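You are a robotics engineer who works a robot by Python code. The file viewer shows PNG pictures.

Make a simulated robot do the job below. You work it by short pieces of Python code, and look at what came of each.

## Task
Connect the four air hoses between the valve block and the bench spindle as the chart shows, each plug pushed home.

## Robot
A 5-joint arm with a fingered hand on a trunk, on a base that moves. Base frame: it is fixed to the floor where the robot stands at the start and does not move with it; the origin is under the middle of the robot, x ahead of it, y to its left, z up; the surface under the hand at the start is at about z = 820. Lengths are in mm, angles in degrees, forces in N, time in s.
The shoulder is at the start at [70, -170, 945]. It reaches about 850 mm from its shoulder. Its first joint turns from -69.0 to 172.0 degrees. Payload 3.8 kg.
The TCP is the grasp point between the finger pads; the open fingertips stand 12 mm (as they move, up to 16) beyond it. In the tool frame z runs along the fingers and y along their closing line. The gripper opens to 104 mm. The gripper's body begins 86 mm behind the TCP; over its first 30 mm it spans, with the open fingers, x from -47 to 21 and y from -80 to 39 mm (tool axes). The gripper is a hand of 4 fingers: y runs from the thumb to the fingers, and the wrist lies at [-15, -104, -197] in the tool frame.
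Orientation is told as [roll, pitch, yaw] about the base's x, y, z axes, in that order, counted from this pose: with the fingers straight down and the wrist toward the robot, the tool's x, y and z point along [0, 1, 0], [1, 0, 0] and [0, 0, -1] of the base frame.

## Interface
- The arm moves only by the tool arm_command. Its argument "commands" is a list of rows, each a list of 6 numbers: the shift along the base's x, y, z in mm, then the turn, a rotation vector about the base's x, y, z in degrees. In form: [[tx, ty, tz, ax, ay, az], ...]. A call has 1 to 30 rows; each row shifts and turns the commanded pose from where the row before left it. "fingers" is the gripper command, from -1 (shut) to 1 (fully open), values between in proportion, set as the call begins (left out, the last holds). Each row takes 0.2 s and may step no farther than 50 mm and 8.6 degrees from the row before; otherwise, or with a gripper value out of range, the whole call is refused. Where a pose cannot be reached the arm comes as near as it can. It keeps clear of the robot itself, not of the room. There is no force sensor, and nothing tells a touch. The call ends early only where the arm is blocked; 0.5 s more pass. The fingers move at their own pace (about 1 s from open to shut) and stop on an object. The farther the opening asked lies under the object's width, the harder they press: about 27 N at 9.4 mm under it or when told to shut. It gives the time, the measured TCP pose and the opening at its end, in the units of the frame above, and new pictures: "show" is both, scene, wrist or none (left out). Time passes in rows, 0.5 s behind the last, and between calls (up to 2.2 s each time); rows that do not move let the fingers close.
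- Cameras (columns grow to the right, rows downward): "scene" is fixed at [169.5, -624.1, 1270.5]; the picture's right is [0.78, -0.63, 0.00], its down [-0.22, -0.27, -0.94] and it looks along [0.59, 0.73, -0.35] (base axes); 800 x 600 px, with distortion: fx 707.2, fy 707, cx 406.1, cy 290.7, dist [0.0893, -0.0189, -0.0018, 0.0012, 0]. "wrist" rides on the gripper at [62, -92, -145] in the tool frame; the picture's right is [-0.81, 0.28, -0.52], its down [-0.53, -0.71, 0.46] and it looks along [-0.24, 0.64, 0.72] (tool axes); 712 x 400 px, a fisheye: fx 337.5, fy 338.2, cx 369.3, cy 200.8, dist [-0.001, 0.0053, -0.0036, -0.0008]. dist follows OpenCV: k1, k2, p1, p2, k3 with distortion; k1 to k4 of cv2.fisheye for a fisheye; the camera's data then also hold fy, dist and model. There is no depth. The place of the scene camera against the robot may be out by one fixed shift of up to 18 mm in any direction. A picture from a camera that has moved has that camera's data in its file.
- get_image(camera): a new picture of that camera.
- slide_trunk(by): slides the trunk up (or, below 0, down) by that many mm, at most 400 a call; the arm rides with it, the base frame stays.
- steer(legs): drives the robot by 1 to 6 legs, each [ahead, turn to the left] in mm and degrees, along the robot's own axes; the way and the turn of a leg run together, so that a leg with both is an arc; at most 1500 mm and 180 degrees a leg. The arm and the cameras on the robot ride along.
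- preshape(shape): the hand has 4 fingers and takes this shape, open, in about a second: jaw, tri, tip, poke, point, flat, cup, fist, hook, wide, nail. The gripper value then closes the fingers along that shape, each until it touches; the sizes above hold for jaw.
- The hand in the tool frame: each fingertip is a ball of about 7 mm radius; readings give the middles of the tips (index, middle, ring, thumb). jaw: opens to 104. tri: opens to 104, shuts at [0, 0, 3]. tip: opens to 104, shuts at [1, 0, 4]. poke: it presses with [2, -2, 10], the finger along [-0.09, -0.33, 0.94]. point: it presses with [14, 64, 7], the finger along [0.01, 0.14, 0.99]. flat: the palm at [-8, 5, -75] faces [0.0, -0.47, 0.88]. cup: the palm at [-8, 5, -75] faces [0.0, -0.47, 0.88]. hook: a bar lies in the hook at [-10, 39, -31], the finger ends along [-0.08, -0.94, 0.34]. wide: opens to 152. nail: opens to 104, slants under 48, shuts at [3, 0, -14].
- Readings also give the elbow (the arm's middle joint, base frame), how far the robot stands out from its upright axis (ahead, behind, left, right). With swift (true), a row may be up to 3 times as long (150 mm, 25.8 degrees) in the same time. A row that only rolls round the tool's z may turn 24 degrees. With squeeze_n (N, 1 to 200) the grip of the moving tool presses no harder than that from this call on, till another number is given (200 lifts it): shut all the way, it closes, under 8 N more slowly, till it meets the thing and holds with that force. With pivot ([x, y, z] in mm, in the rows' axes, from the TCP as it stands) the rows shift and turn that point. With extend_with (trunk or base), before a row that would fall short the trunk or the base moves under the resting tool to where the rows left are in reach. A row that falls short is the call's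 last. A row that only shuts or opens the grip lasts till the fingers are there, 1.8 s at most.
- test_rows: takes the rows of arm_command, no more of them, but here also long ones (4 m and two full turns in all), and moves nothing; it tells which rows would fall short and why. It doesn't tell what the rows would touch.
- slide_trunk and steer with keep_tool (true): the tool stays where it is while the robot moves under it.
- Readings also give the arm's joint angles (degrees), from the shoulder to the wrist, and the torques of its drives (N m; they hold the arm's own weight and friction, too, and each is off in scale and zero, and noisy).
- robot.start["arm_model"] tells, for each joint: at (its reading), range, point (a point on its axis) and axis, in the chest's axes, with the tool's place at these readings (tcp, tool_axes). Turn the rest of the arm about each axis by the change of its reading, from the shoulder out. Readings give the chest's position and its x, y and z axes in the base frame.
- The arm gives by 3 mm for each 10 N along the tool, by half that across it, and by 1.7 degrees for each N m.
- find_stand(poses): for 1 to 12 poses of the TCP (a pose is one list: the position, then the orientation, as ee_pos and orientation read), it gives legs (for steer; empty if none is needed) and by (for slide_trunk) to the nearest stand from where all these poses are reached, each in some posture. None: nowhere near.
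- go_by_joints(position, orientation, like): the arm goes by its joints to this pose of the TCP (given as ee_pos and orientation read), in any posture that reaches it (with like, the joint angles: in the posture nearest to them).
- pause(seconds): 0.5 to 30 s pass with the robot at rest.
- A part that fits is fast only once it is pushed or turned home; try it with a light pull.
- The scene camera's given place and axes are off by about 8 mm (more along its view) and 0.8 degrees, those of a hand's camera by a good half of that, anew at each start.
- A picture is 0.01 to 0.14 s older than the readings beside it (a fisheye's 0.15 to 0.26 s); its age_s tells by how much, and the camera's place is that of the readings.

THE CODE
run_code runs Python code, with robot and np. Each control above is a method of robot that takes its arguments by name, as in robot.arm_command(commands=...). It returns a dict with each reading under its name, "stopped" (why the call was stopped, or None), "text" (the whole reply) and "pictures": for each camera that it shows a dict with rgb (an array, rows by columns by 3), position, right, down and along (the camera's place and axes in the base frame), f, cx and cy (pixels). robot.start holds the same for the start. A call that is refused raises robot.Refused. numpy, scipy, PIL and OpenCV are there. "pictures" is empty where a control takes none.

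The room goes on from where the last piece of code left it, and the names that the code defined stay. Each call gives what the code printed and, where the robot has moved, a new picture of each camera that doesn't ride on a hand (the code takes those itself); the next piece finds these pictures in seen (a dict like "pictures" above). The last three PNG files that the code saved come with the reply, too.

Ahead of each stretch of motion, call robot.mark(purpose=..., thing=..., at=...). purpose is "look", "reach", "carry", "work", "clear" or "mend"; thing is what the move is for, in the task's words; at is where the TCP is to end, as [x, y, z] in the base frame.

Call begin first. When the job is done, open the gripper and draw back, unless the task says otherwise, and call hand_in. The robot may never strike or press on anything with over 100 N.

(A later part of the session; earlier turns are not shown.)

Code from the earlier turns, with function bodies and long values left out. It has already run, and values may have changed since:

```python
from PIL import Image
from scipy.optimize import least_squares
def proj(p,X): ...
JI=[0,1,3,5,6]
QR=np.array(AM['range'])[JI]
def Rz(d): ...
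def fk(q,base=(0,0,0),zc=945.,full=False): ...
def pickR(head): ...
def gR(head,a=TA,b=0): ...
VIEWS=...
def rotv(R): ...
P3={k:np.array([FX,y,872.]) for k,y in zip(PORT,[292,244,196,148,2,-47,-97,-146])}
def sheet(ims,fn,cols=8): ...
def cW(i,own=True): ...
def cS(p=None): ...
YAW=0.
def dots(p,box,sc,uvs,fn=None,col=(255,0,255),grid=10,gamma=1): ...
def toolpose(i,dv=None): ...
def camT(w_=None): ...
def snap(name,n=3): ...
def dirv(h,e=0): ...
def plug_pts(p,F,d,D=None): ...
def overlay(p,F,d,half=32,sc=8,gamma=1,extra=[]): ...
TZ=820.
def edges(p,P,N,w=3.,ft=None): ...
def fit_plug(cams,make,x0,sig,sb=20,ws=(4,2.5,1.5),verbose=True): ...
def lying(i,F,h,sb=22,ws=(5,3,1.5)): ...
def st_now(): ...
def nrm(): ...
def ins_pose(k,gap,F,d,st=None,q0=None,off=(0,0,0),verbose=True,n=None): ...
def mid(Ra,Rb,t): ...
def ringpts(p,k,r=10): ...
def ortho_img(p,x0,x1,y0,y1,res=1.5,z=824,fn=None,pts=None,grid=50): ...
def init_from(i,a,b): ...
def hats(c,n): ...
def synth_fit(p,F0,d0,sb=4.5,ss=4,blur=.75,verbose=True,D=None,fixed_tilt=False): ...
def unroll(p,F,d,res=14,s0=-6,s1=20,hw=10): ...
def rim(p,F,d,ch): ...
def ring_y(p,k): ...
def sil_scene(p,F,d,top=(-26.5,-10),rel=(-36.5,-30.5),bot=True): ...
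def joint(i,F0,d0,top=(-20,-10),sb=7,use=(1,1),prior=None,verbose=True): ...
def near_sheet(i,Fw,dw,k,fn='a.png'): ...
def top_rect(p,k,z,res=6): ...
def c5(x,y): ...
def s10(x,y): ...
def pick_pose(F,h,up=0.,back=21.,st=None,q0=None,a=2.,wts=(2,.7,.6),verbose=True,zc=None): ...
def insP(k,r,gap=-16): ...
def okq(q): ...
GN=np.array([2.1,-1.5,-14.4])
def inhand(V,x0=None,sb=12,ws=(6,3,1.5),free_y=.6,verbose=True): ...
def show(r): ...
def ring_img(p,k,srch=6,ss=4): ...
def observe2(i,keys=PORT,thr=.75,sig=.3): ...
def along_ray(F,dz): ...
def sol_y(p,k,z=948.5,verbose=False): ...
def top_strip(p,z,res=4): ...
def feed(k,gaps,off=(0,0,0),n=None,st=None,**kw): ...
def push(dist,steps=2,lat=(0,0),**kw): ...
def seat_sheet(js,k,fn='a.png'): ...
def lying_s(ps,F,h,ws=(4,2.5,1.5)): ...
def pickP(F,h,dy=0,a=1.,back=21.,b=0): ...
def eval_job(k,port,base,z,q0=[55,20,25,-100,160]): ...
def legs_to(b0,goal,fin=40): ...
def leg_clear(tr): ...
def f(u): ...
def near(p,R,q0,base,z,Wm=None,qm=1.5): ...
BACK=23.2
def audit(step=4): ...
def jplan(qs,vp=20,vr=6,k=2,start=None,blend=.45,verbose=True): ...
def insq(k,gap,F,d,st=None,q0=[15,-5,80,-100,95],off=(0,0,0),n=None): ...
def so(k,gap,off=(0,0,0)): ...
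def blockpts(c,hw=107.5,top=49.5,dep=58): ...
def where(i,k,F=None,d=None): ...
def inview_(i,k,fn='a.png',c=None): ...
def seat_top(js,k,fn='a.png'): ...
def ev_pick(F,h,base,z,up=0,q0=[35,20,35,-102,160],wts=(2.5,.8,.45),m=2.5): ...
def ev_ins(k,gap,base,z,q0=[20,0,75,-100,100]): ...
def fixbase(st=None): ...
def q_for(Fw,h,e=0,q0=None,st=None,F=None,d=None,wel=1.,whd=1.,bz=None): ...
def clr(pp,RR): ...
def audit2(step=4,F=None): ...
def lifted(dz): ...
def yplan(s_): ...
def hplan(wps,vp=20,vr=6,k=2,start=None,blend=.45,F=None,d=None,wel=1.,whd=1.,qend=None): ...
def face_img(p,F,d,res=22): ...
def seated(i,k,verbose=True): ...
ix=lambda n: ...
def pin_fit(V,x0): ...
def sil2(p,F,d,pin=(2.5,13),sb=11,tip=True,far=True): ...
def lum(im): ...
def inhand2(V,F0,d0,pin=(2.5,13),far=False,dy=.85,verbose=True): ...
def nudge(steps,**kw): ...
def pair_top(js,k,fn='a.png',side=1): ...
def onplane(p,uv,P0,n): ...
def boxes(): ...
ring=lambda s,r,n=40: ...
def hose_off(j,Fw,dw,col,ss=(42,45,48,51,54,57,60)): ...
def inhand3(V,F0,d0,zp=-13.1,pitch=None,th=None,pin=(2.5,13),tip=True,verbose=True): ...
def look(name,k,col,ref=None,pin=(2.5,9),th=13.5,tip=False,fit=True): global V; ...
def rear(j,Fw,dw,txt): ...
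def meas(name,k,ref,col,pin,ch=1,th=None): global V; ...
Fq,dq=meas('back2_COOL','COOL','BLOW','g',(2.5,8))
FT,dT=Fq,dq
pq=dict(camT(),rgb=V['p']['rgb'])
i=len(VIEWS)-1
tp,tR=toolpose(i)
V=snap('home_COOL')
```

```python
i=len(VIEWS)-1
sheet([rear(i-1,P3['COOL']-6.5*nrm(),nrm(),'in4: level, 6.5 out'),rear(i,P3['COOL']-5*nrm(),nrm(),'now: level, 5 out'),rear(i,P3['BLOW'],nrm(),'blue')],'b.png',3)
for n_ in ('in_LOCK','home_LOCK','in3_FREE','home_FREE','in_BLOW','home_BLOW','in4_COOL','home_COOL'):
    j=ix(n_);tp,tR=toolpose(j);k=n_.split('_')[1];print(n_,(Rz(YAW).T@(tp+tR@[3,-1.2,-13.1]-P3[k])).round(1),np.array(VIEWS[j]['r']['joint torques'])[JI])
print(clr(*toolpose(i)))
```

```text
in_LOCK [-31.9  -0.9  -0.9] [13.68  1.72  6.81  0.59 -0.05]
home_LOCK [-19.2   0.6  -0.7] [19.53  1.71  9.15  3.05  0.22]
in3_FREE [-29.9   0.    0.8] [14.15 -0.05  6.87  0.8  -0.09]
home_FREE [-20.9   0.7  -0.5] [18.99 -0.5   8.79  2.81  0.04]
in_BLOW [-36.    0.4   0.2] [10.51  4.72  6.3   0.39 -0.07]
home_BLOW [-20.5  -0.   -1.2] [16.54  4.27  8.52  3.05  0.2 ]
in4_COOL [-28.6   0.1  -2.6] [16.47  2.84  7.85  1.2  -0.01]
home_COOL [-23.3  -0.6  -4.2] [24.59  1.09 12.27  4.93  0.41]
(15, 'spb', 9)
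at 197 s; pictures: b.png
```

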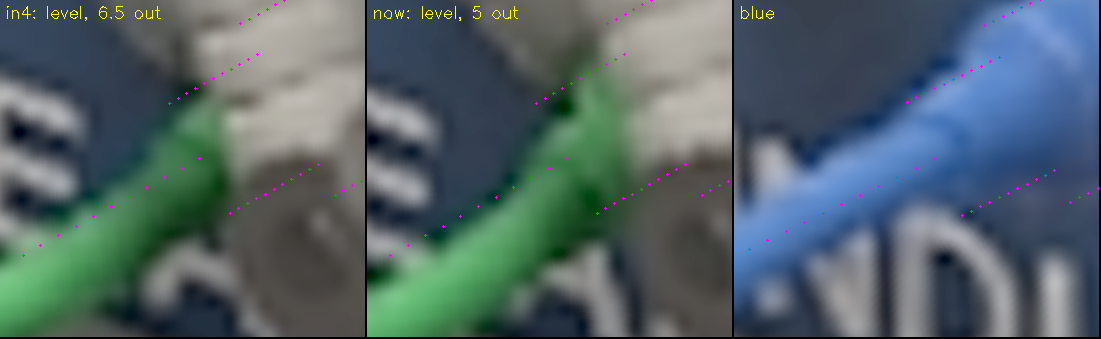

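```python
r=nudge([(-2,.2,1.3),(-1.5,.2,1.4),(0,0,.9),(2,0,0),(2,0,.2)])
V=snap('home2_COOL');i=len(VIEWS)-1;tp,tR=toolpose(i);print((Rz(YAW).T@(tp+tR@[3,-1.2,-13.1]-P3['COOL'])).round(1));pair_top([-2,-1],'COOL')
sheet([rear(i,P3['COOL'],nrm(),'level, home'),rear(i,P3['BLOW'],nrm(),'blue')],'b.png',3)
```

```text
t 198.2 stop None p [773.9, -141.5, 857.9] o [-1.8, 31.4, -88.2] w 6.7 tips [[2.4, 10.8, -12.2], [0.3, -11.9, -15.3]] 
 q [ 37.2   7.3  34.6 -72.9  82.9] tau [22.36  1.68  9.79  2.65  0.1 ] chest [208.9, 87.4, 1445.5] base [211.3, 90.1, 0.1]
 NOTE ["joints allow a turn about the tool's z of: [0.0, 0.0]"]
[-18.9   1.7   0.2]
at 198 s; pictures: scene, a.png, b.png
```

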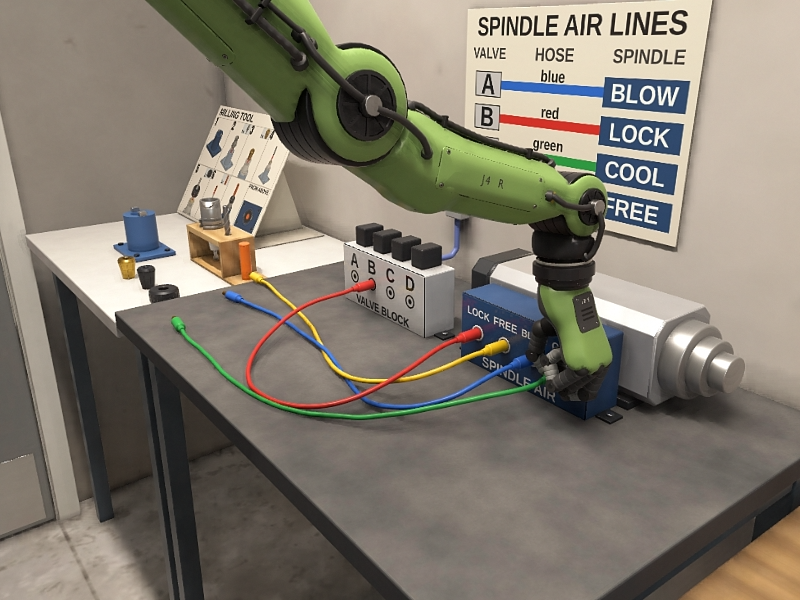

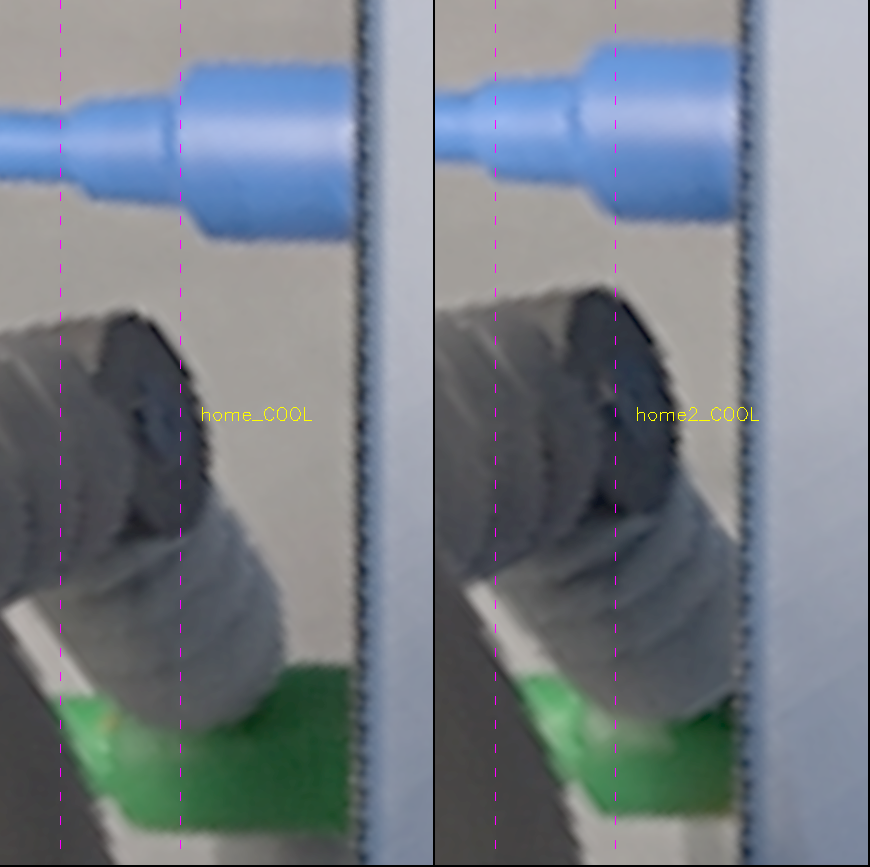

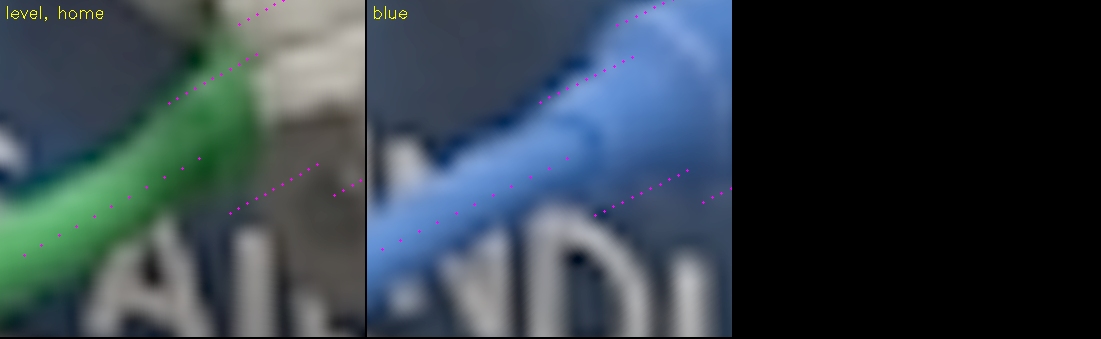

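```python
r=nudge([(3.2,-.3,0)],squeeze_n=26)
V=snap('home3_COOL')
r=nudge([(-6.5,-.3,-.8),(-6.5,-.3,-.8),(-6.5,0,-.6)],squeeze_n=14)
V=snap('pull_COOL');pair_top([-3,-2,-1],'COOL')
ps=cS(V['s'])
ortho_img(ps,440,860,-380,600,1.5,fn='b.png');
```

```text
t 198.7 stop None p [774.5, -143.5, 858.8] o [-2.0, 31.5, -88.4] w 6.6 tips [[2.4, 10.8, -12.2], [-1.4, -11.8, -16.3]] 
 q [ 38.4   7.3  32.2 -72.   82.8] tau [24.77  0.4  12.    3.73  0.25] chest [207.7, 88.6, 1445.7] base [211.3, 90.1, 0.1]
 NOTE ["joints allow a turn about the tool's z of: [0.0, 0.0]"]
t 200.0 stop None p [769.1, -142.3, 858.5] o [-1.3, 30.9, -88.1] w 6.6 tips [[5.5, 12.2, -12.1], [3.1, -12.2, -16.7]] 
 q [ 33.6   7.4  42.  -76.2  83.3] tau [11.58  2.1   4.23 -1.64 -0.41] chest [211.6, 87.1, 1445.8] base [211.6, 90.1, 0.1]
 NOTE ["joints allow a turn about the tool's z of: [0.0, 0.0]"]
at 200 s; pictures: scene, a.png, b.png
```

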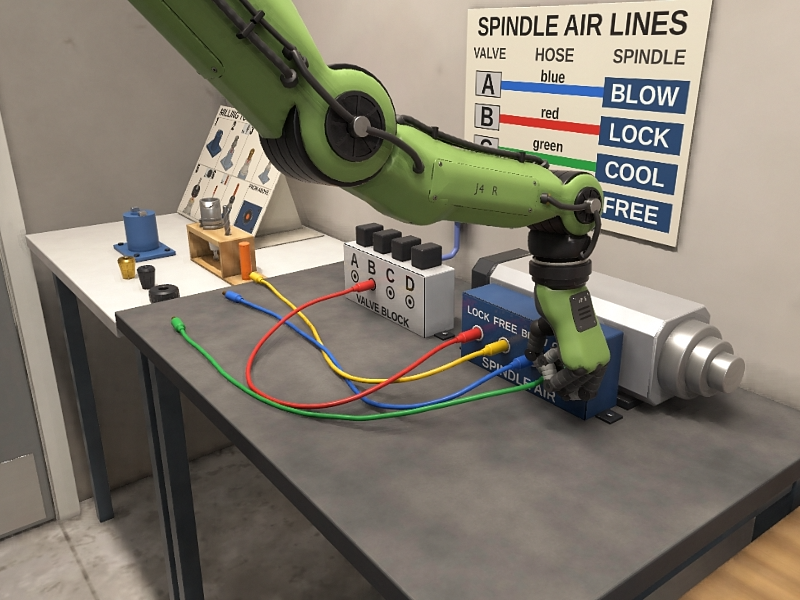

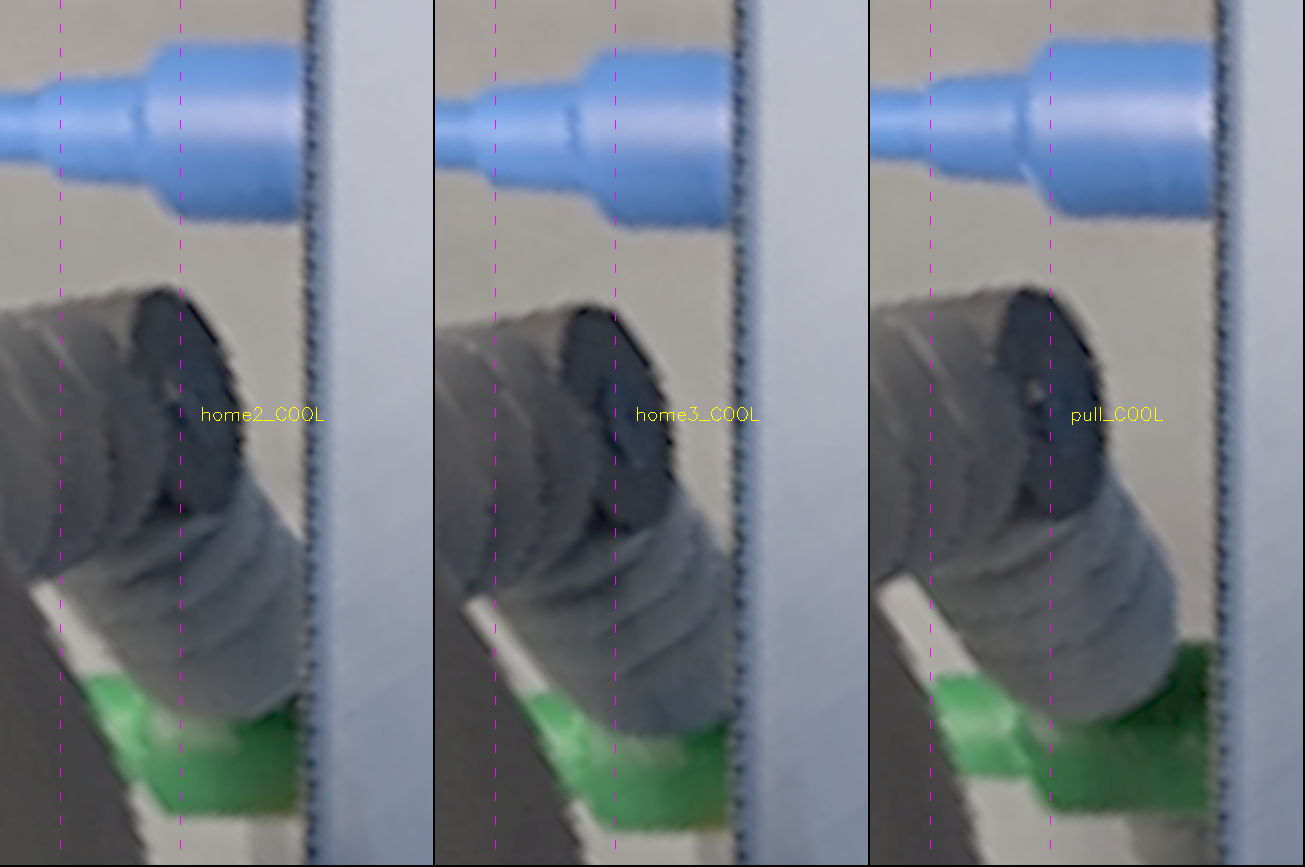

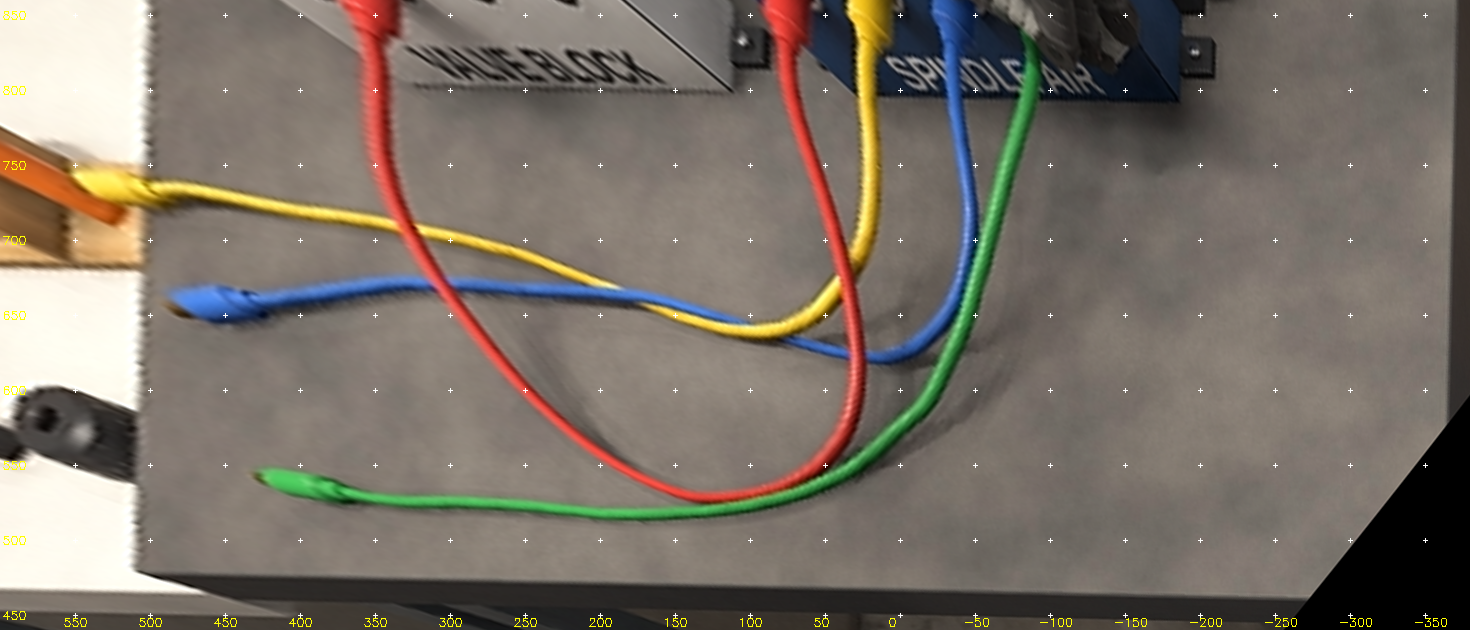

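```python
ps=cS(V['s']);LP={}
for k,(F_,h_) in {'g':((542,408),80),'b':((654,465),100),'y':((739,526),84)}.items():
    LP[k]=lying_s(ps,np.array([*F_,827.]),h_);print(k,LP[k])
sheet([overlay(ps,LP[k][0],dirv(LP[k][1]),half=20,sc=14,gamma=.8) for k in 'gby'],'a.png',3)
for n_ in ('left','pre_rL2','so_B2','near_B2'):
    r_=VIEWS[ix(n_)]['r'];print(n_,r_['robot x, y, heading'],r_['chest position'],np.array(r_['joint angles'])[JI],r_['orientation'])
```

```text
fit [536.42 400.42  77.97] rms px 0.605
g (array([536.42, 400.42, 827.3 ]), np.float64(77.96983873648531))
fit [650.99 458.26 100.14] rms px 0.565
b (array([650.99, 458.26, 827.3 ]), np.float64(100.14188624403992))
fit [733.96 524.79  80.32] rms px 0.77
y (array([733.96, 524.79, 827.3 ]), np.float64(80.3176864114562))
left [115.1, 505.8, 4.6] [115.9, 501.9, 1297.4] [  80.1    0.    75.9 -108.1   -0.1] [0.0, -10.9, 4.5]
pre_rL2 [60.2, 479.7, 33.1] [59.4, 485.2, 1298.3] [ 13.7  36.2  79.7 -83.3  71.8] [-0.2, -0.1, -44.7]
so_B2 [60.2, 479.7, 33.1] [59.4, 485.1, 1298.3] [  22.6   37.6   66.9 -104.7  104.1] [-0.3, 1.5, -91.2]
near_B2 [60.2, 479.7, 33.1] [59.5, 485.2, 1298.3] [ 34.1  37.3  49.5 -96.7 101.4] [0.1, 6.2, -93.6]
at 200 s; pictures: a.png
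```

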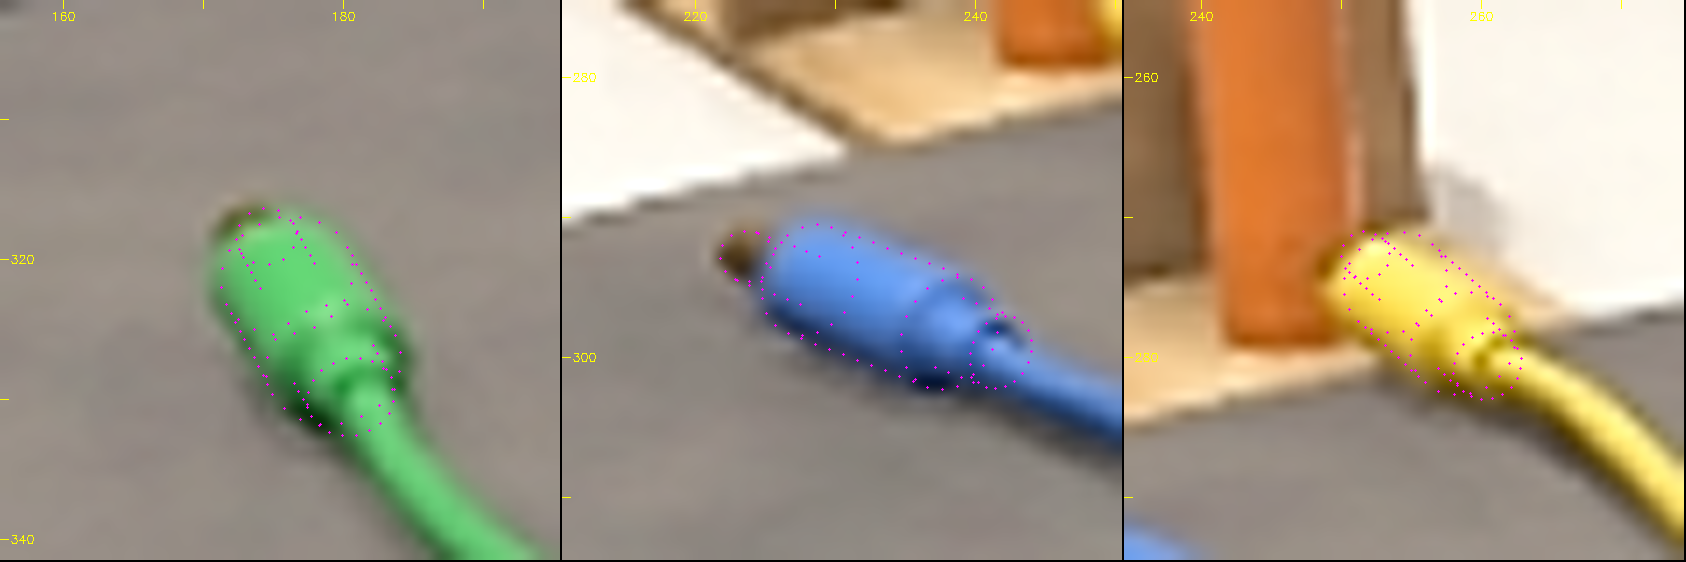

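```python
LP['y']=(LP['y'][0],85.)
def job(k,port,xy,z,hs=np.arange(0,61,4.)):
    best=None;q0_=[20,25,70,-80,30]
    es=[]
    for h in hs:
        a=ev_pick(*LP[k],(*xy,h),z,q0=q0_);es.append(a[0])
    j=int(np.argmin(es));o=minimize_scalar(lambda h:ev_pick(*LP[k],(*xy,h),z,q0=q0_)[0],bounds=(hs[j]-4,hs[j]+4),method='bounded',options=dict(xatol=.2));h=o.x;b=(*xy,h)
    a=ev_pick(*LP[k],b,z,q0=q0_);c=ev_ins(port,40,b,z,q0=[25,25,65,-100,100]);c2=ev_ins(port,-22,b,z,q0=c[2])
    return h,a,c,c2,leg_clear([b])
from scipy.optimize import minimize_scalar
for k,port in (('g','C'),('y','D'),('b','A')):
    for xy in ((60,330),(60,410),(60,490),(130,330),(130,410),(130,490),(130,570)):
        for z in (1300,):
            h,a,c,c2,lc=job(k,port,xy,z,np.arange(0,61,10.))
            print(k,xy,z,'h %.1f clear %.0f pick %.1f'%(h,lc,a[0]),a[2].round(),'ins %.1f %.1f roll %.0f %.0f'%(c[0],c2[0],c[1],c2[1]),c2[2].round())
```

```text
g (60, 330) 1300 h 63.9 clear 48 pick 4.6 [-36.  44. 124. -87. 103.] ins 8.3 0.0 roll -30 -21 [  18.   51.   36. -100.  120.]
g (60, 410) 1300 h 62.3 clear 46 pick 1.8 [-53.  57. 125. -79. 121.] ins 0.0 0.0 roll -36 -25 [ 14.  54.  31. -94. 119.]
g (60, 490) 1300 h 33.9 clear 53 pick 2.1 [-29.  39. 121. -69.  69.] ins 0.0 0.0 roll -4 7 [ 42.  42.  29. -83.  96.]
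g (130, 330) 1300 h 23.9 clear 103 pick 14.4 [-19.  -5. 121. -62.  11.] ins 3.1 0.0 roll 17 19 [  34.   21.   65. -106.  105.]
g (130, 410) 1300 h 18.4 clear 84 pick 10.1 [-21.   2. 124. -64.  17.] ins 0.0 0.0 roll 15 19 [  36.   23.   60. -101.   98.]
g (130, 490) 1300 h 13.9 clear 73 pick 5.5 [-22.  11. 124. -66.  25.] ins 0.0 0.0 roll 14 18 [ 40.  25.  51. -95.  91.]
g (130, 570) 1300 h 11.1 clear 65 pick 0.6 [-23.  22. 123. -67.  37.] ins 0.0 0.0 roll 11 18 [ 48.  28.  35. -85.  84.]
y (60, 330) 1300 h 57.8 clear 41 pick 0.0 [ 12.  32.  79. -72.  62.] ins 2.6 0.0 roll -28 -18 [ 18.  51.  40. -98. 117.]
y (60, 410) 1300 h 47.7 clear 34 pick 0.0 [ 12.  29.  82. -70.  53.] ins 0.0 0.0 roll -21 -10 [ 24.  50.  39. -91. 109.]
y (60, 490) 1300 h 36.1 clear 44 pick 0.1 [ 14.  24.  82. -67.  42.] ins 0.0 0.2 roll -11 5 [ 44.  47.  18. -74.  93.]
y (130, 330) 1300 h 61.9 clear -16 pick 0.0 [ -2.  35.  96. -80.  73.] ins 20.5 6.0 roll -31 -34 [  -7.   51.   64. -112.  131.]
y (130, 410) 1300 h 52.1 clear -18 pick 0.0 [ -3.  33.  99. -77.  65.] ins 10.4 0.0 roll -32 -28 [  -0.   51.   61. -109.  123.]
y (130, 490) 1300 h 39.9 clear -17 pick 0.0 [ -0.  28.  99. -73.  52.] ins 0.0 0.0 roll -24 -17 [  8.  50.  60. -99. 112.]
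y (130, 570) 1300 h 23.9 clear 6 pick 0.1 [  7.  18.  95. -69.  32.] ins 0.0 0.0 roll -8 1 [ 31.  43.  45. -85.  92.]
b (60, 330) 1300 h 42.6 clear 110 pick 0.0 [  5.  20.  96. -70.  37.] ins 0.4 0.0 roll 8 13 [ 43.  31.  41. -98. 113.]
b (60, 410) 1300 h 26.1 clear 128 pick 0.0 [ 10.  10.  93. -67.  18.] ins 0.0 0.0 roll 19 24 [ 54.  22.  28. -87. 102.]
b (60, 490) 1300 h 6.3 clear 162 pick 0.0 [ 18.  -3.  84. -64.  -4.] ins 0.0 11.8 roll 31 33 [ 60.   9.  18. -67.  94.]
b (130, 330) 1300 h 53.6 clear 15 pick 0.0 [-15.  31. 113. -73.  59.] ins 17.0 8.4 roll -0 -4 [  12.   39.   77. -112.  128.]
b (130, 410) 1300 h 33.9 clear 39 pick 0.1 [ -6.  17. 110. -70.  31.] ins 7.7 0.0 roll 9 10 [  28.   28.   69. -110.  111.]
b (130, 490) 1300 h 9.4 clear 85 pick 0.0 [  4.  -1. 101. -69.  -1.] ins 0.0 0.0 roll 26 28 [ 45.  12.  50. -96.  94.]
b (130, 570) 1300 h -3.9 clear 100 pick 2.2 [  9.  -6.  95. -68. -12.] ins 0.0 3.1 roll 32 33 [ 61.   6.  18. -77.  85.]
at 200 s; pictures: none, as the robot has not moved
```

```python
ims=[]
for n_ in ('so_B2','near_B2'):
    j=ix(n_);u=proj(cS(),P3['B']);ims.append(dots(cS(VIEWS[j]['s']),(u[0]-60,u[1]-30,u[0]+20,u[1]+35),11,[ringpts(cS(),'B')],gamma=.7))
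sheet(ims,'a.png',2)
j=ix('near_B2');Image.fromarray(VIEWS[j]['s']['rgb']).save('b.png')
```

```text
at 200 s; pictures: a.png, b.png
```

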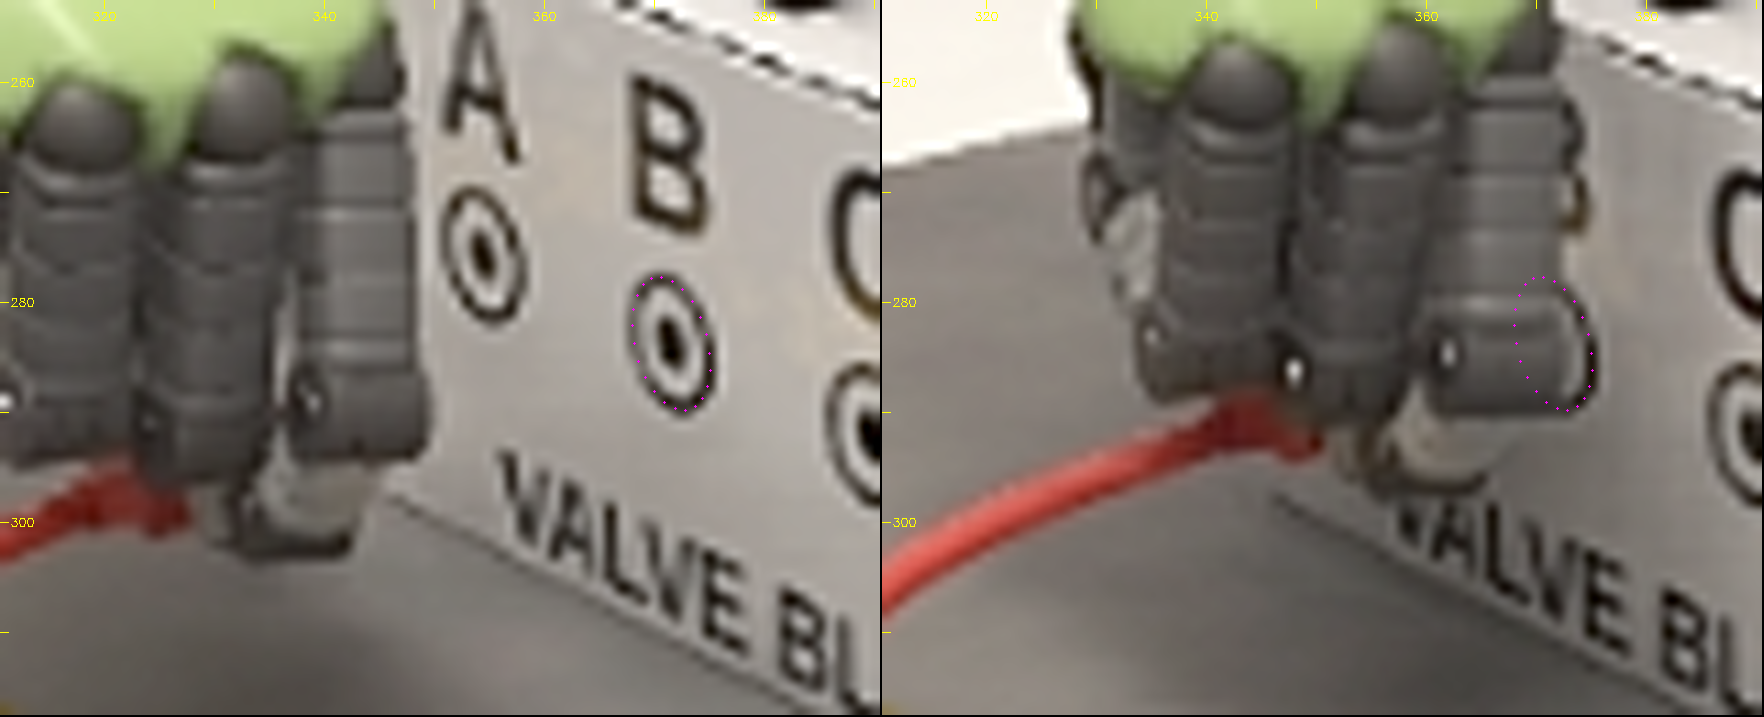

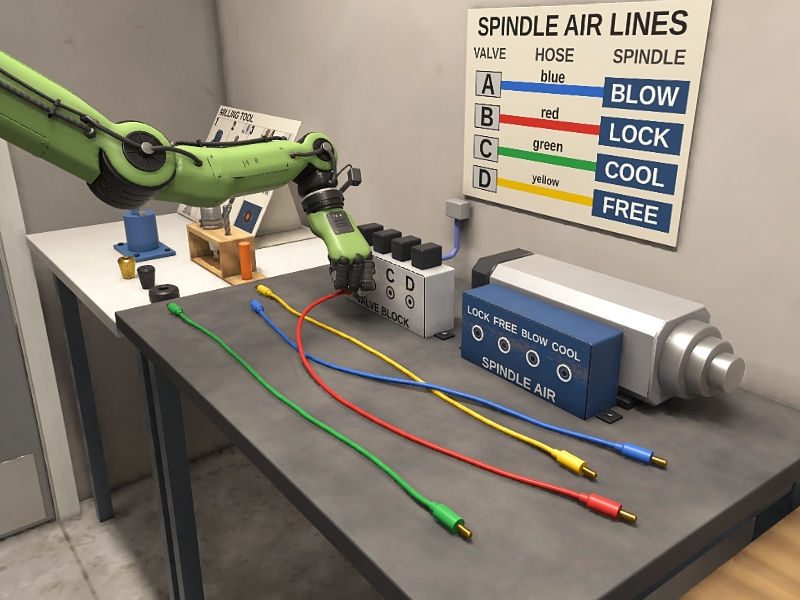

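```python
def solve_stand(k,port,xy,z,h0,zi=None):
    F,hh=LP[k];Rd=gR(hh,1.);Gw=F-BACK*dirv(hh);Gw[2]=TZ+8.6;Wm=np.diag((2.5,.8,.45))@pickR(hh).T
    def res(y):
        pp,RR=fk(y[:5],(*xy,y[5]),z);return np.r_[(pp+RR@GN-Gw)*5,Wm@rotv(RR@Rd.T),(y[5]-h0)*.01]
    lo,hi=np.r_[QR[:,0]+3,-30],np.r_[QR[:,1]-3,75];lo[2]=25;hi[2]=128
    o=least_squares(res,[10,15,85,-70,30,h0],bounds=(lo,hi),max_nfev=40);h=o.x[5];b=(*xy,h);zi=zi or z
    c=ev_ins(port,40,b,zi,q0=[25,25,65,-100,100]);c2=ev_ins(port,-22,b,zi,q0=c[2])
    return np.sqrt(2*o.cost),h,o.x[:5],c,c2,leg_clear([b])
for k,port,rl,zs in (('g','C',(10,36),(1340,1400)),('y','D',(8,36),(1260,1330)),('b','A',(-18,0),(1280,1350))):
    for x_ in (30,80,130,180):
        for y_ in (250,330,410,490,570,650):
            for z in zs:
                e,h,qp,c,c2,lc=solve_stand(k,port,(x_,y_),z,25)
                if e<2.5 and lc>15 and max(c[0],c2[0])<.3 and rl[0]<c2[1]<rl[1]: print(k,(x_,y_),z,'h %.1f clear %.0f pick %.1f'%(h,lc,e),qp.round(),'roll %.0f %.0f'%(c[1],c2[1]),c[2].round(),c2[2].round())
```

```text
y (180, 650) 1260 h 5.7 clear 27 pick 0.2 [ 10.   6. 102. -76.  12.] roll 3 13 [ 26.  38.  70. -97.  82.] [ 47.  35.  39. -85.  74.]
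at 200 s; pictures: none, as the robot has not moved
```

```python
for k,port,zs in (('g','C',(1380,)),('y','D',(1300,)),('b','A',(1330,))):
    for x_ in (30,90,150):
        for y_ in (330,410,490,570,650):
            for z in zs:
                e,h,qp,c,c2,lc=solve_stand(k,port,(x_,y_),z,25)
                print(k,(x_,y_),z,'h %.1f clear %.0f pick %.1f'%(h,lc,e),qp.round(),'err %.1f roll %.0f'%(max(c[0],c2[0]),c2[1]),c2[2].round())
```

```text
g (30, 330) 1380 h 39.5 clear 146 pick 11.7 [-13.  18.  99. -51.  41.] err 10.1 roll 16 [ 44.  33.  18. -64. 109.]
g (30, 410) 1380 h 32.3 clear 129 pick 8.0 [-14.  19. 100. -52.  42.] err 14.2 roll 17 [ 43.  33.  18. -56. 103.]
g (30, 490) 1380 h 25.3 clear 123 pick 4.0 [-14.  22.  99. -53.  43.] err 21.1 roll 17 [ 42.  32.  18. -46.  99.]
g (30, 570) 1380 h 16.5 clear 138 pick 0.1 [-10.  21.  95. -53.  38.] err 29.0 roll 18 [ 43.  30.  18. -34.  95.]
g (30, 650) 1380 h -4.4 clear 205 pick 2.1 [  6.   8.  82. -52.  13.] err 71.7 roll 24 [ 48.  16.  18. -26.  88.]
g (90, 330) 1380 h 18.5 clear 147 pick 13.3 [-10.  -7.  98. -48.   7.] err 4.0 roll 28 [ 52.  15.  18. -69. 101.]
g (90, 410) 1380 h 14.3 clear 130 pick 9.5 [-12.  -1. 101. -50.  12.] err 7.6 roll 27 [ 51.  17.  18. -64.  96.]
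g (90, 490) 1380 h 11.5 clear 119 pick 5.5 [-14.   7. 102. -52.  19.] err 12.7 roll 24 [ 49.  20.  18. -57.  91.]
g (90, 570) 1380 h 10.0 clear 109 pick 1.4 [-15.  16. 102. -52.  29.] err 19.2 roll 20 [ 47.  25.  18. -47.  89.]
g (90, 650) 1380 h -2.9 clear 145 pick 2.5 [ -5.  12.  94. -53.  18.] err 33.9 roll 21 [ 47.  18.  18. -30.  84.]
g (150, 330) 1380 h 8.8 clear 91 pick 13.5 [-18. -19. 101. -45. -10.] err 0.0 roll 32 [ 42.   6.  39. -83.  98.]
g (150, 410) 1380 h 1.0 clear 83 pick 9.5 [-18. -15. 103. -48. -10.] err 1.1 roll 33 [ 53.   6.  18. -71.  90.]
g (150, 490) 1380 h -5.4 clear 71 pick 5.6 [-16. -10. 104. -51.  -7.] err 9.5 roll 32 [ 52.   6.  18. -61.  85.]
g (150, 570) 1380 h -5.1 clear 79 pick 1.7 [-15.   1. 104. -52.   5.] err 14.5 roll 27 [ 51.  12.  18. -54.  81.]
g (150, 650) 1380 h 12.1 clear 25 pick 0.7 [-30.  31. 106. -45.  49.] err 8.4 roll 13 [ 44.  33.  18. -55.  84.]
y (30, 330) 1300 h 56.7 clear 71 pick 0.3 [ 18.  32.  71. -68.  58.] err 0.0 roll -8 [ 32.  52.  23. -86. 110.]
y (30, 410) 1300 h 46.5 clear 65 pick 0.2 [ 18.  28.  74. -66.  49.] err 1.2 roll 1 [ 40.  50.  18. -76. 101.]
y (30, 490) 1300 h 34.9 clear 77 pick 0.1 [ 21.  22.  73. -63.  38.] err 8.2 roll 6 [ 44.  46.  18. -65.  94.]
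y (30, 570) 1300 h 21.6 clear 112 pick 0.0 [ 27.  15.  66. -59.  24.] err 20.9 roll 10 [ 47.  40.  18. -48.  88.]
y (30, 650) 1300 h 8.6 clear 162 pick 0.5 [ 35.   8.  55. -54.  12.] err 35.4 roll 12 [ 49.  33.  18. -31.  84.]
y (90, 330) 1300 h 59.2 clear 11 pick 0.3 [  6.  33.  87. -76.  66.] err 12.5 roll -25 [   9.   51.   49. -107.  122.]
y (90, 410) 1300 h 49.2 clear 5 pick 0.2 [  5.  30.  90. -73.  58.] err 0.2 roll -18 [  12.   50.   51. -100.  115.]
y (90, 490) 1300 h 37.2 clear 12 pick 0.1 [  8.  25.  89. -70.  45.] err 0.0 roll -7 [ 24.  48.  45. -89. 103.]
y (90, 570) 1300 h 22.8 clear 49 pick 0.0 [ 15.  16.  85. -66.  29.] err 4.2 roll 10 [ 49.  42.  18. -68.  84.]
y (90, 650) 1300 h 6.3 clear 114 pick 0.2 [ 24.   6.  74. -61.  11.] err 22.7 roll 12 [ 52.  32.  18. -44.  79.]
y (150, 330) 1300 h 63.5 clear -27 pick 0.4 [ -6.  36. 100. -82.  76.] err 23.1 roll -37 [ -19.   51.   74. -112.  138.]
y (150, 410) 1300 h 54.0 clear -39 pick 0.3 [ -8.  34. 104. -78.  69.] err 14.4 roll -33 [  -7.   51.   65. -112.  127.]
y (150, 490) 1300 h 41.7 clear -35 pick 0.2 [ -5.  30. 104. -74.  56.] err 0.5 roll -22 [   1.   51.   66. -103.  117.]
y (150, 570) 1300 h 25.6 clear -11 pick 0.0 [  2.  20. 100. -70.  36.] err 0.0 roll -5 [ 21.  45.  56. -90.  98.]
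y (150, 650) 1300 h 6.5 clear 54 pick 0.2 [ 13.   7.  90. -66.  12.] err 7.1 roll 15 [ 54.  33.  18. -64.  74.]
b (30, 330) 1330 h 41.6 clear 136 pick 0.2 [ 10.  19.  84. -62.  34.] err 4.3 roll 19 [ 53.  30.  18. -77. 110.]
b (30, 410) 1330 h 24.6 clear 160 pick 0.0 [ 16.   8.  79. -59.  15.] err 10.7 roll 27 [ 55.  20.  18. -67. 103.]
b (30, 490) 1330 h 6.4 clear 191 pick 0.4 [ 23.  -3.  70. -55.  -3.] err 24.2 roll 35 [ 55.   9.  18. -50.  97.]
b (30, 570) 1330 h -9.1 clear 192 pick 1.5 [ 30. -10.  56. -51. -14.] err 36.8 roll 39 [ 53.   0.  18. -34.  92.]
b (30, 650) 1330 h -10.9 clear 204 pick 5.1 [ 32.  -5.  54. -49. -12.] err 49.0 roll 34 [ 53.   4.  18. -30.  88.]
b (90, 330) 1330 h 48.3 clear 64 pick 0.5 [ -5.  25.  99. -65.  46.] err 3.2 roll 5 [  32.   34.   49. -102.  119.]
b (90, 410) 1330 h 30.7 clear 85 pick 0.1 [  2.  14.  96. -63.  25.] err 0.0 roll 17 [ 40.  25.  46. -94. 107.]
b (90, 490) 1330 h 7.2 clear 130 pick 0.2 [ 12.  -3.  86. -61.  -3.] err 6.1 roll 32 [ 57.  10.  18. -71.  93.]
b (90, 570) 1330 h -4.1 clear 140 pick 2.3 [ 16.  -6.  80. -59. -11.] err 18.0 roll 33 [ 56.   6.  18. -57.  88.]
b (90, 650) 1330 h -11.5 clear 145 pick 5.4 [ 20.  -5.  74. -57. -13.] err 28.8 roll 31 [ 54.   4.  18. -42.  83.]
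b (150, 330) 1330 h 52.5 clear 8 pick 3.0 [-17.  28. 110. -64.  53.] err 13.2 roll -4 [  13.   36.   74. -112.  128.]
b (150, 410) 1330 h 42.1 clear -9 pick 0.5 [-17.  26. 111. -63.  46.] err 7.6 roll 0 [  18.   34.   71. -112.  119.]
b (150, 490) 1330 h 10.6 clear 62 pick 0.1 [ -0.  -1. 100. -63.   1.] err 0.0 roll 27 [ 39.  13.  54. -96.  96.]
b (150, 570) 1330 h -6.3 clear 78 pick 2.0 [  6.  -8.  92. -62. -15.] err 3.1 roll 34 [ 58.   4.  18. -74.  84.]
b (150, 650) 1330 h -14.1 clear 85 pick 5.2 [ 10.  -7.  87. -61. -17.] err 14.7 roll 32 [ 57.   3.  18. -60.  79.]
at 200 s; pictures: none, as the robot has not moved
```

```python
import inspect
print(QR,GN,FT,dT)
s=robot.get_image(camera='scene')['pictures']['scene'];w=robot.get_image(camera='wrist')['pictures']['wrist']
Image.fromarray(s['rgb']).resize((1600,1200),Image.BICUBIC).save('a.png');Image.fromarray(w['rgb']).resize((1424,800),Image.BICUBIC).save('b.png')
```

```text
[[ -66.  170.]
 [ -23.  147.]
 [   2.  144.]
 [-115.  115.]
 [-172.  172.]] [  2.1  -1.5 -14.4] [ 24.5   -0.5  -17.83] [ 0.98  0.01 -0.22]
at 200 s; pictures: a.png, b.png
```

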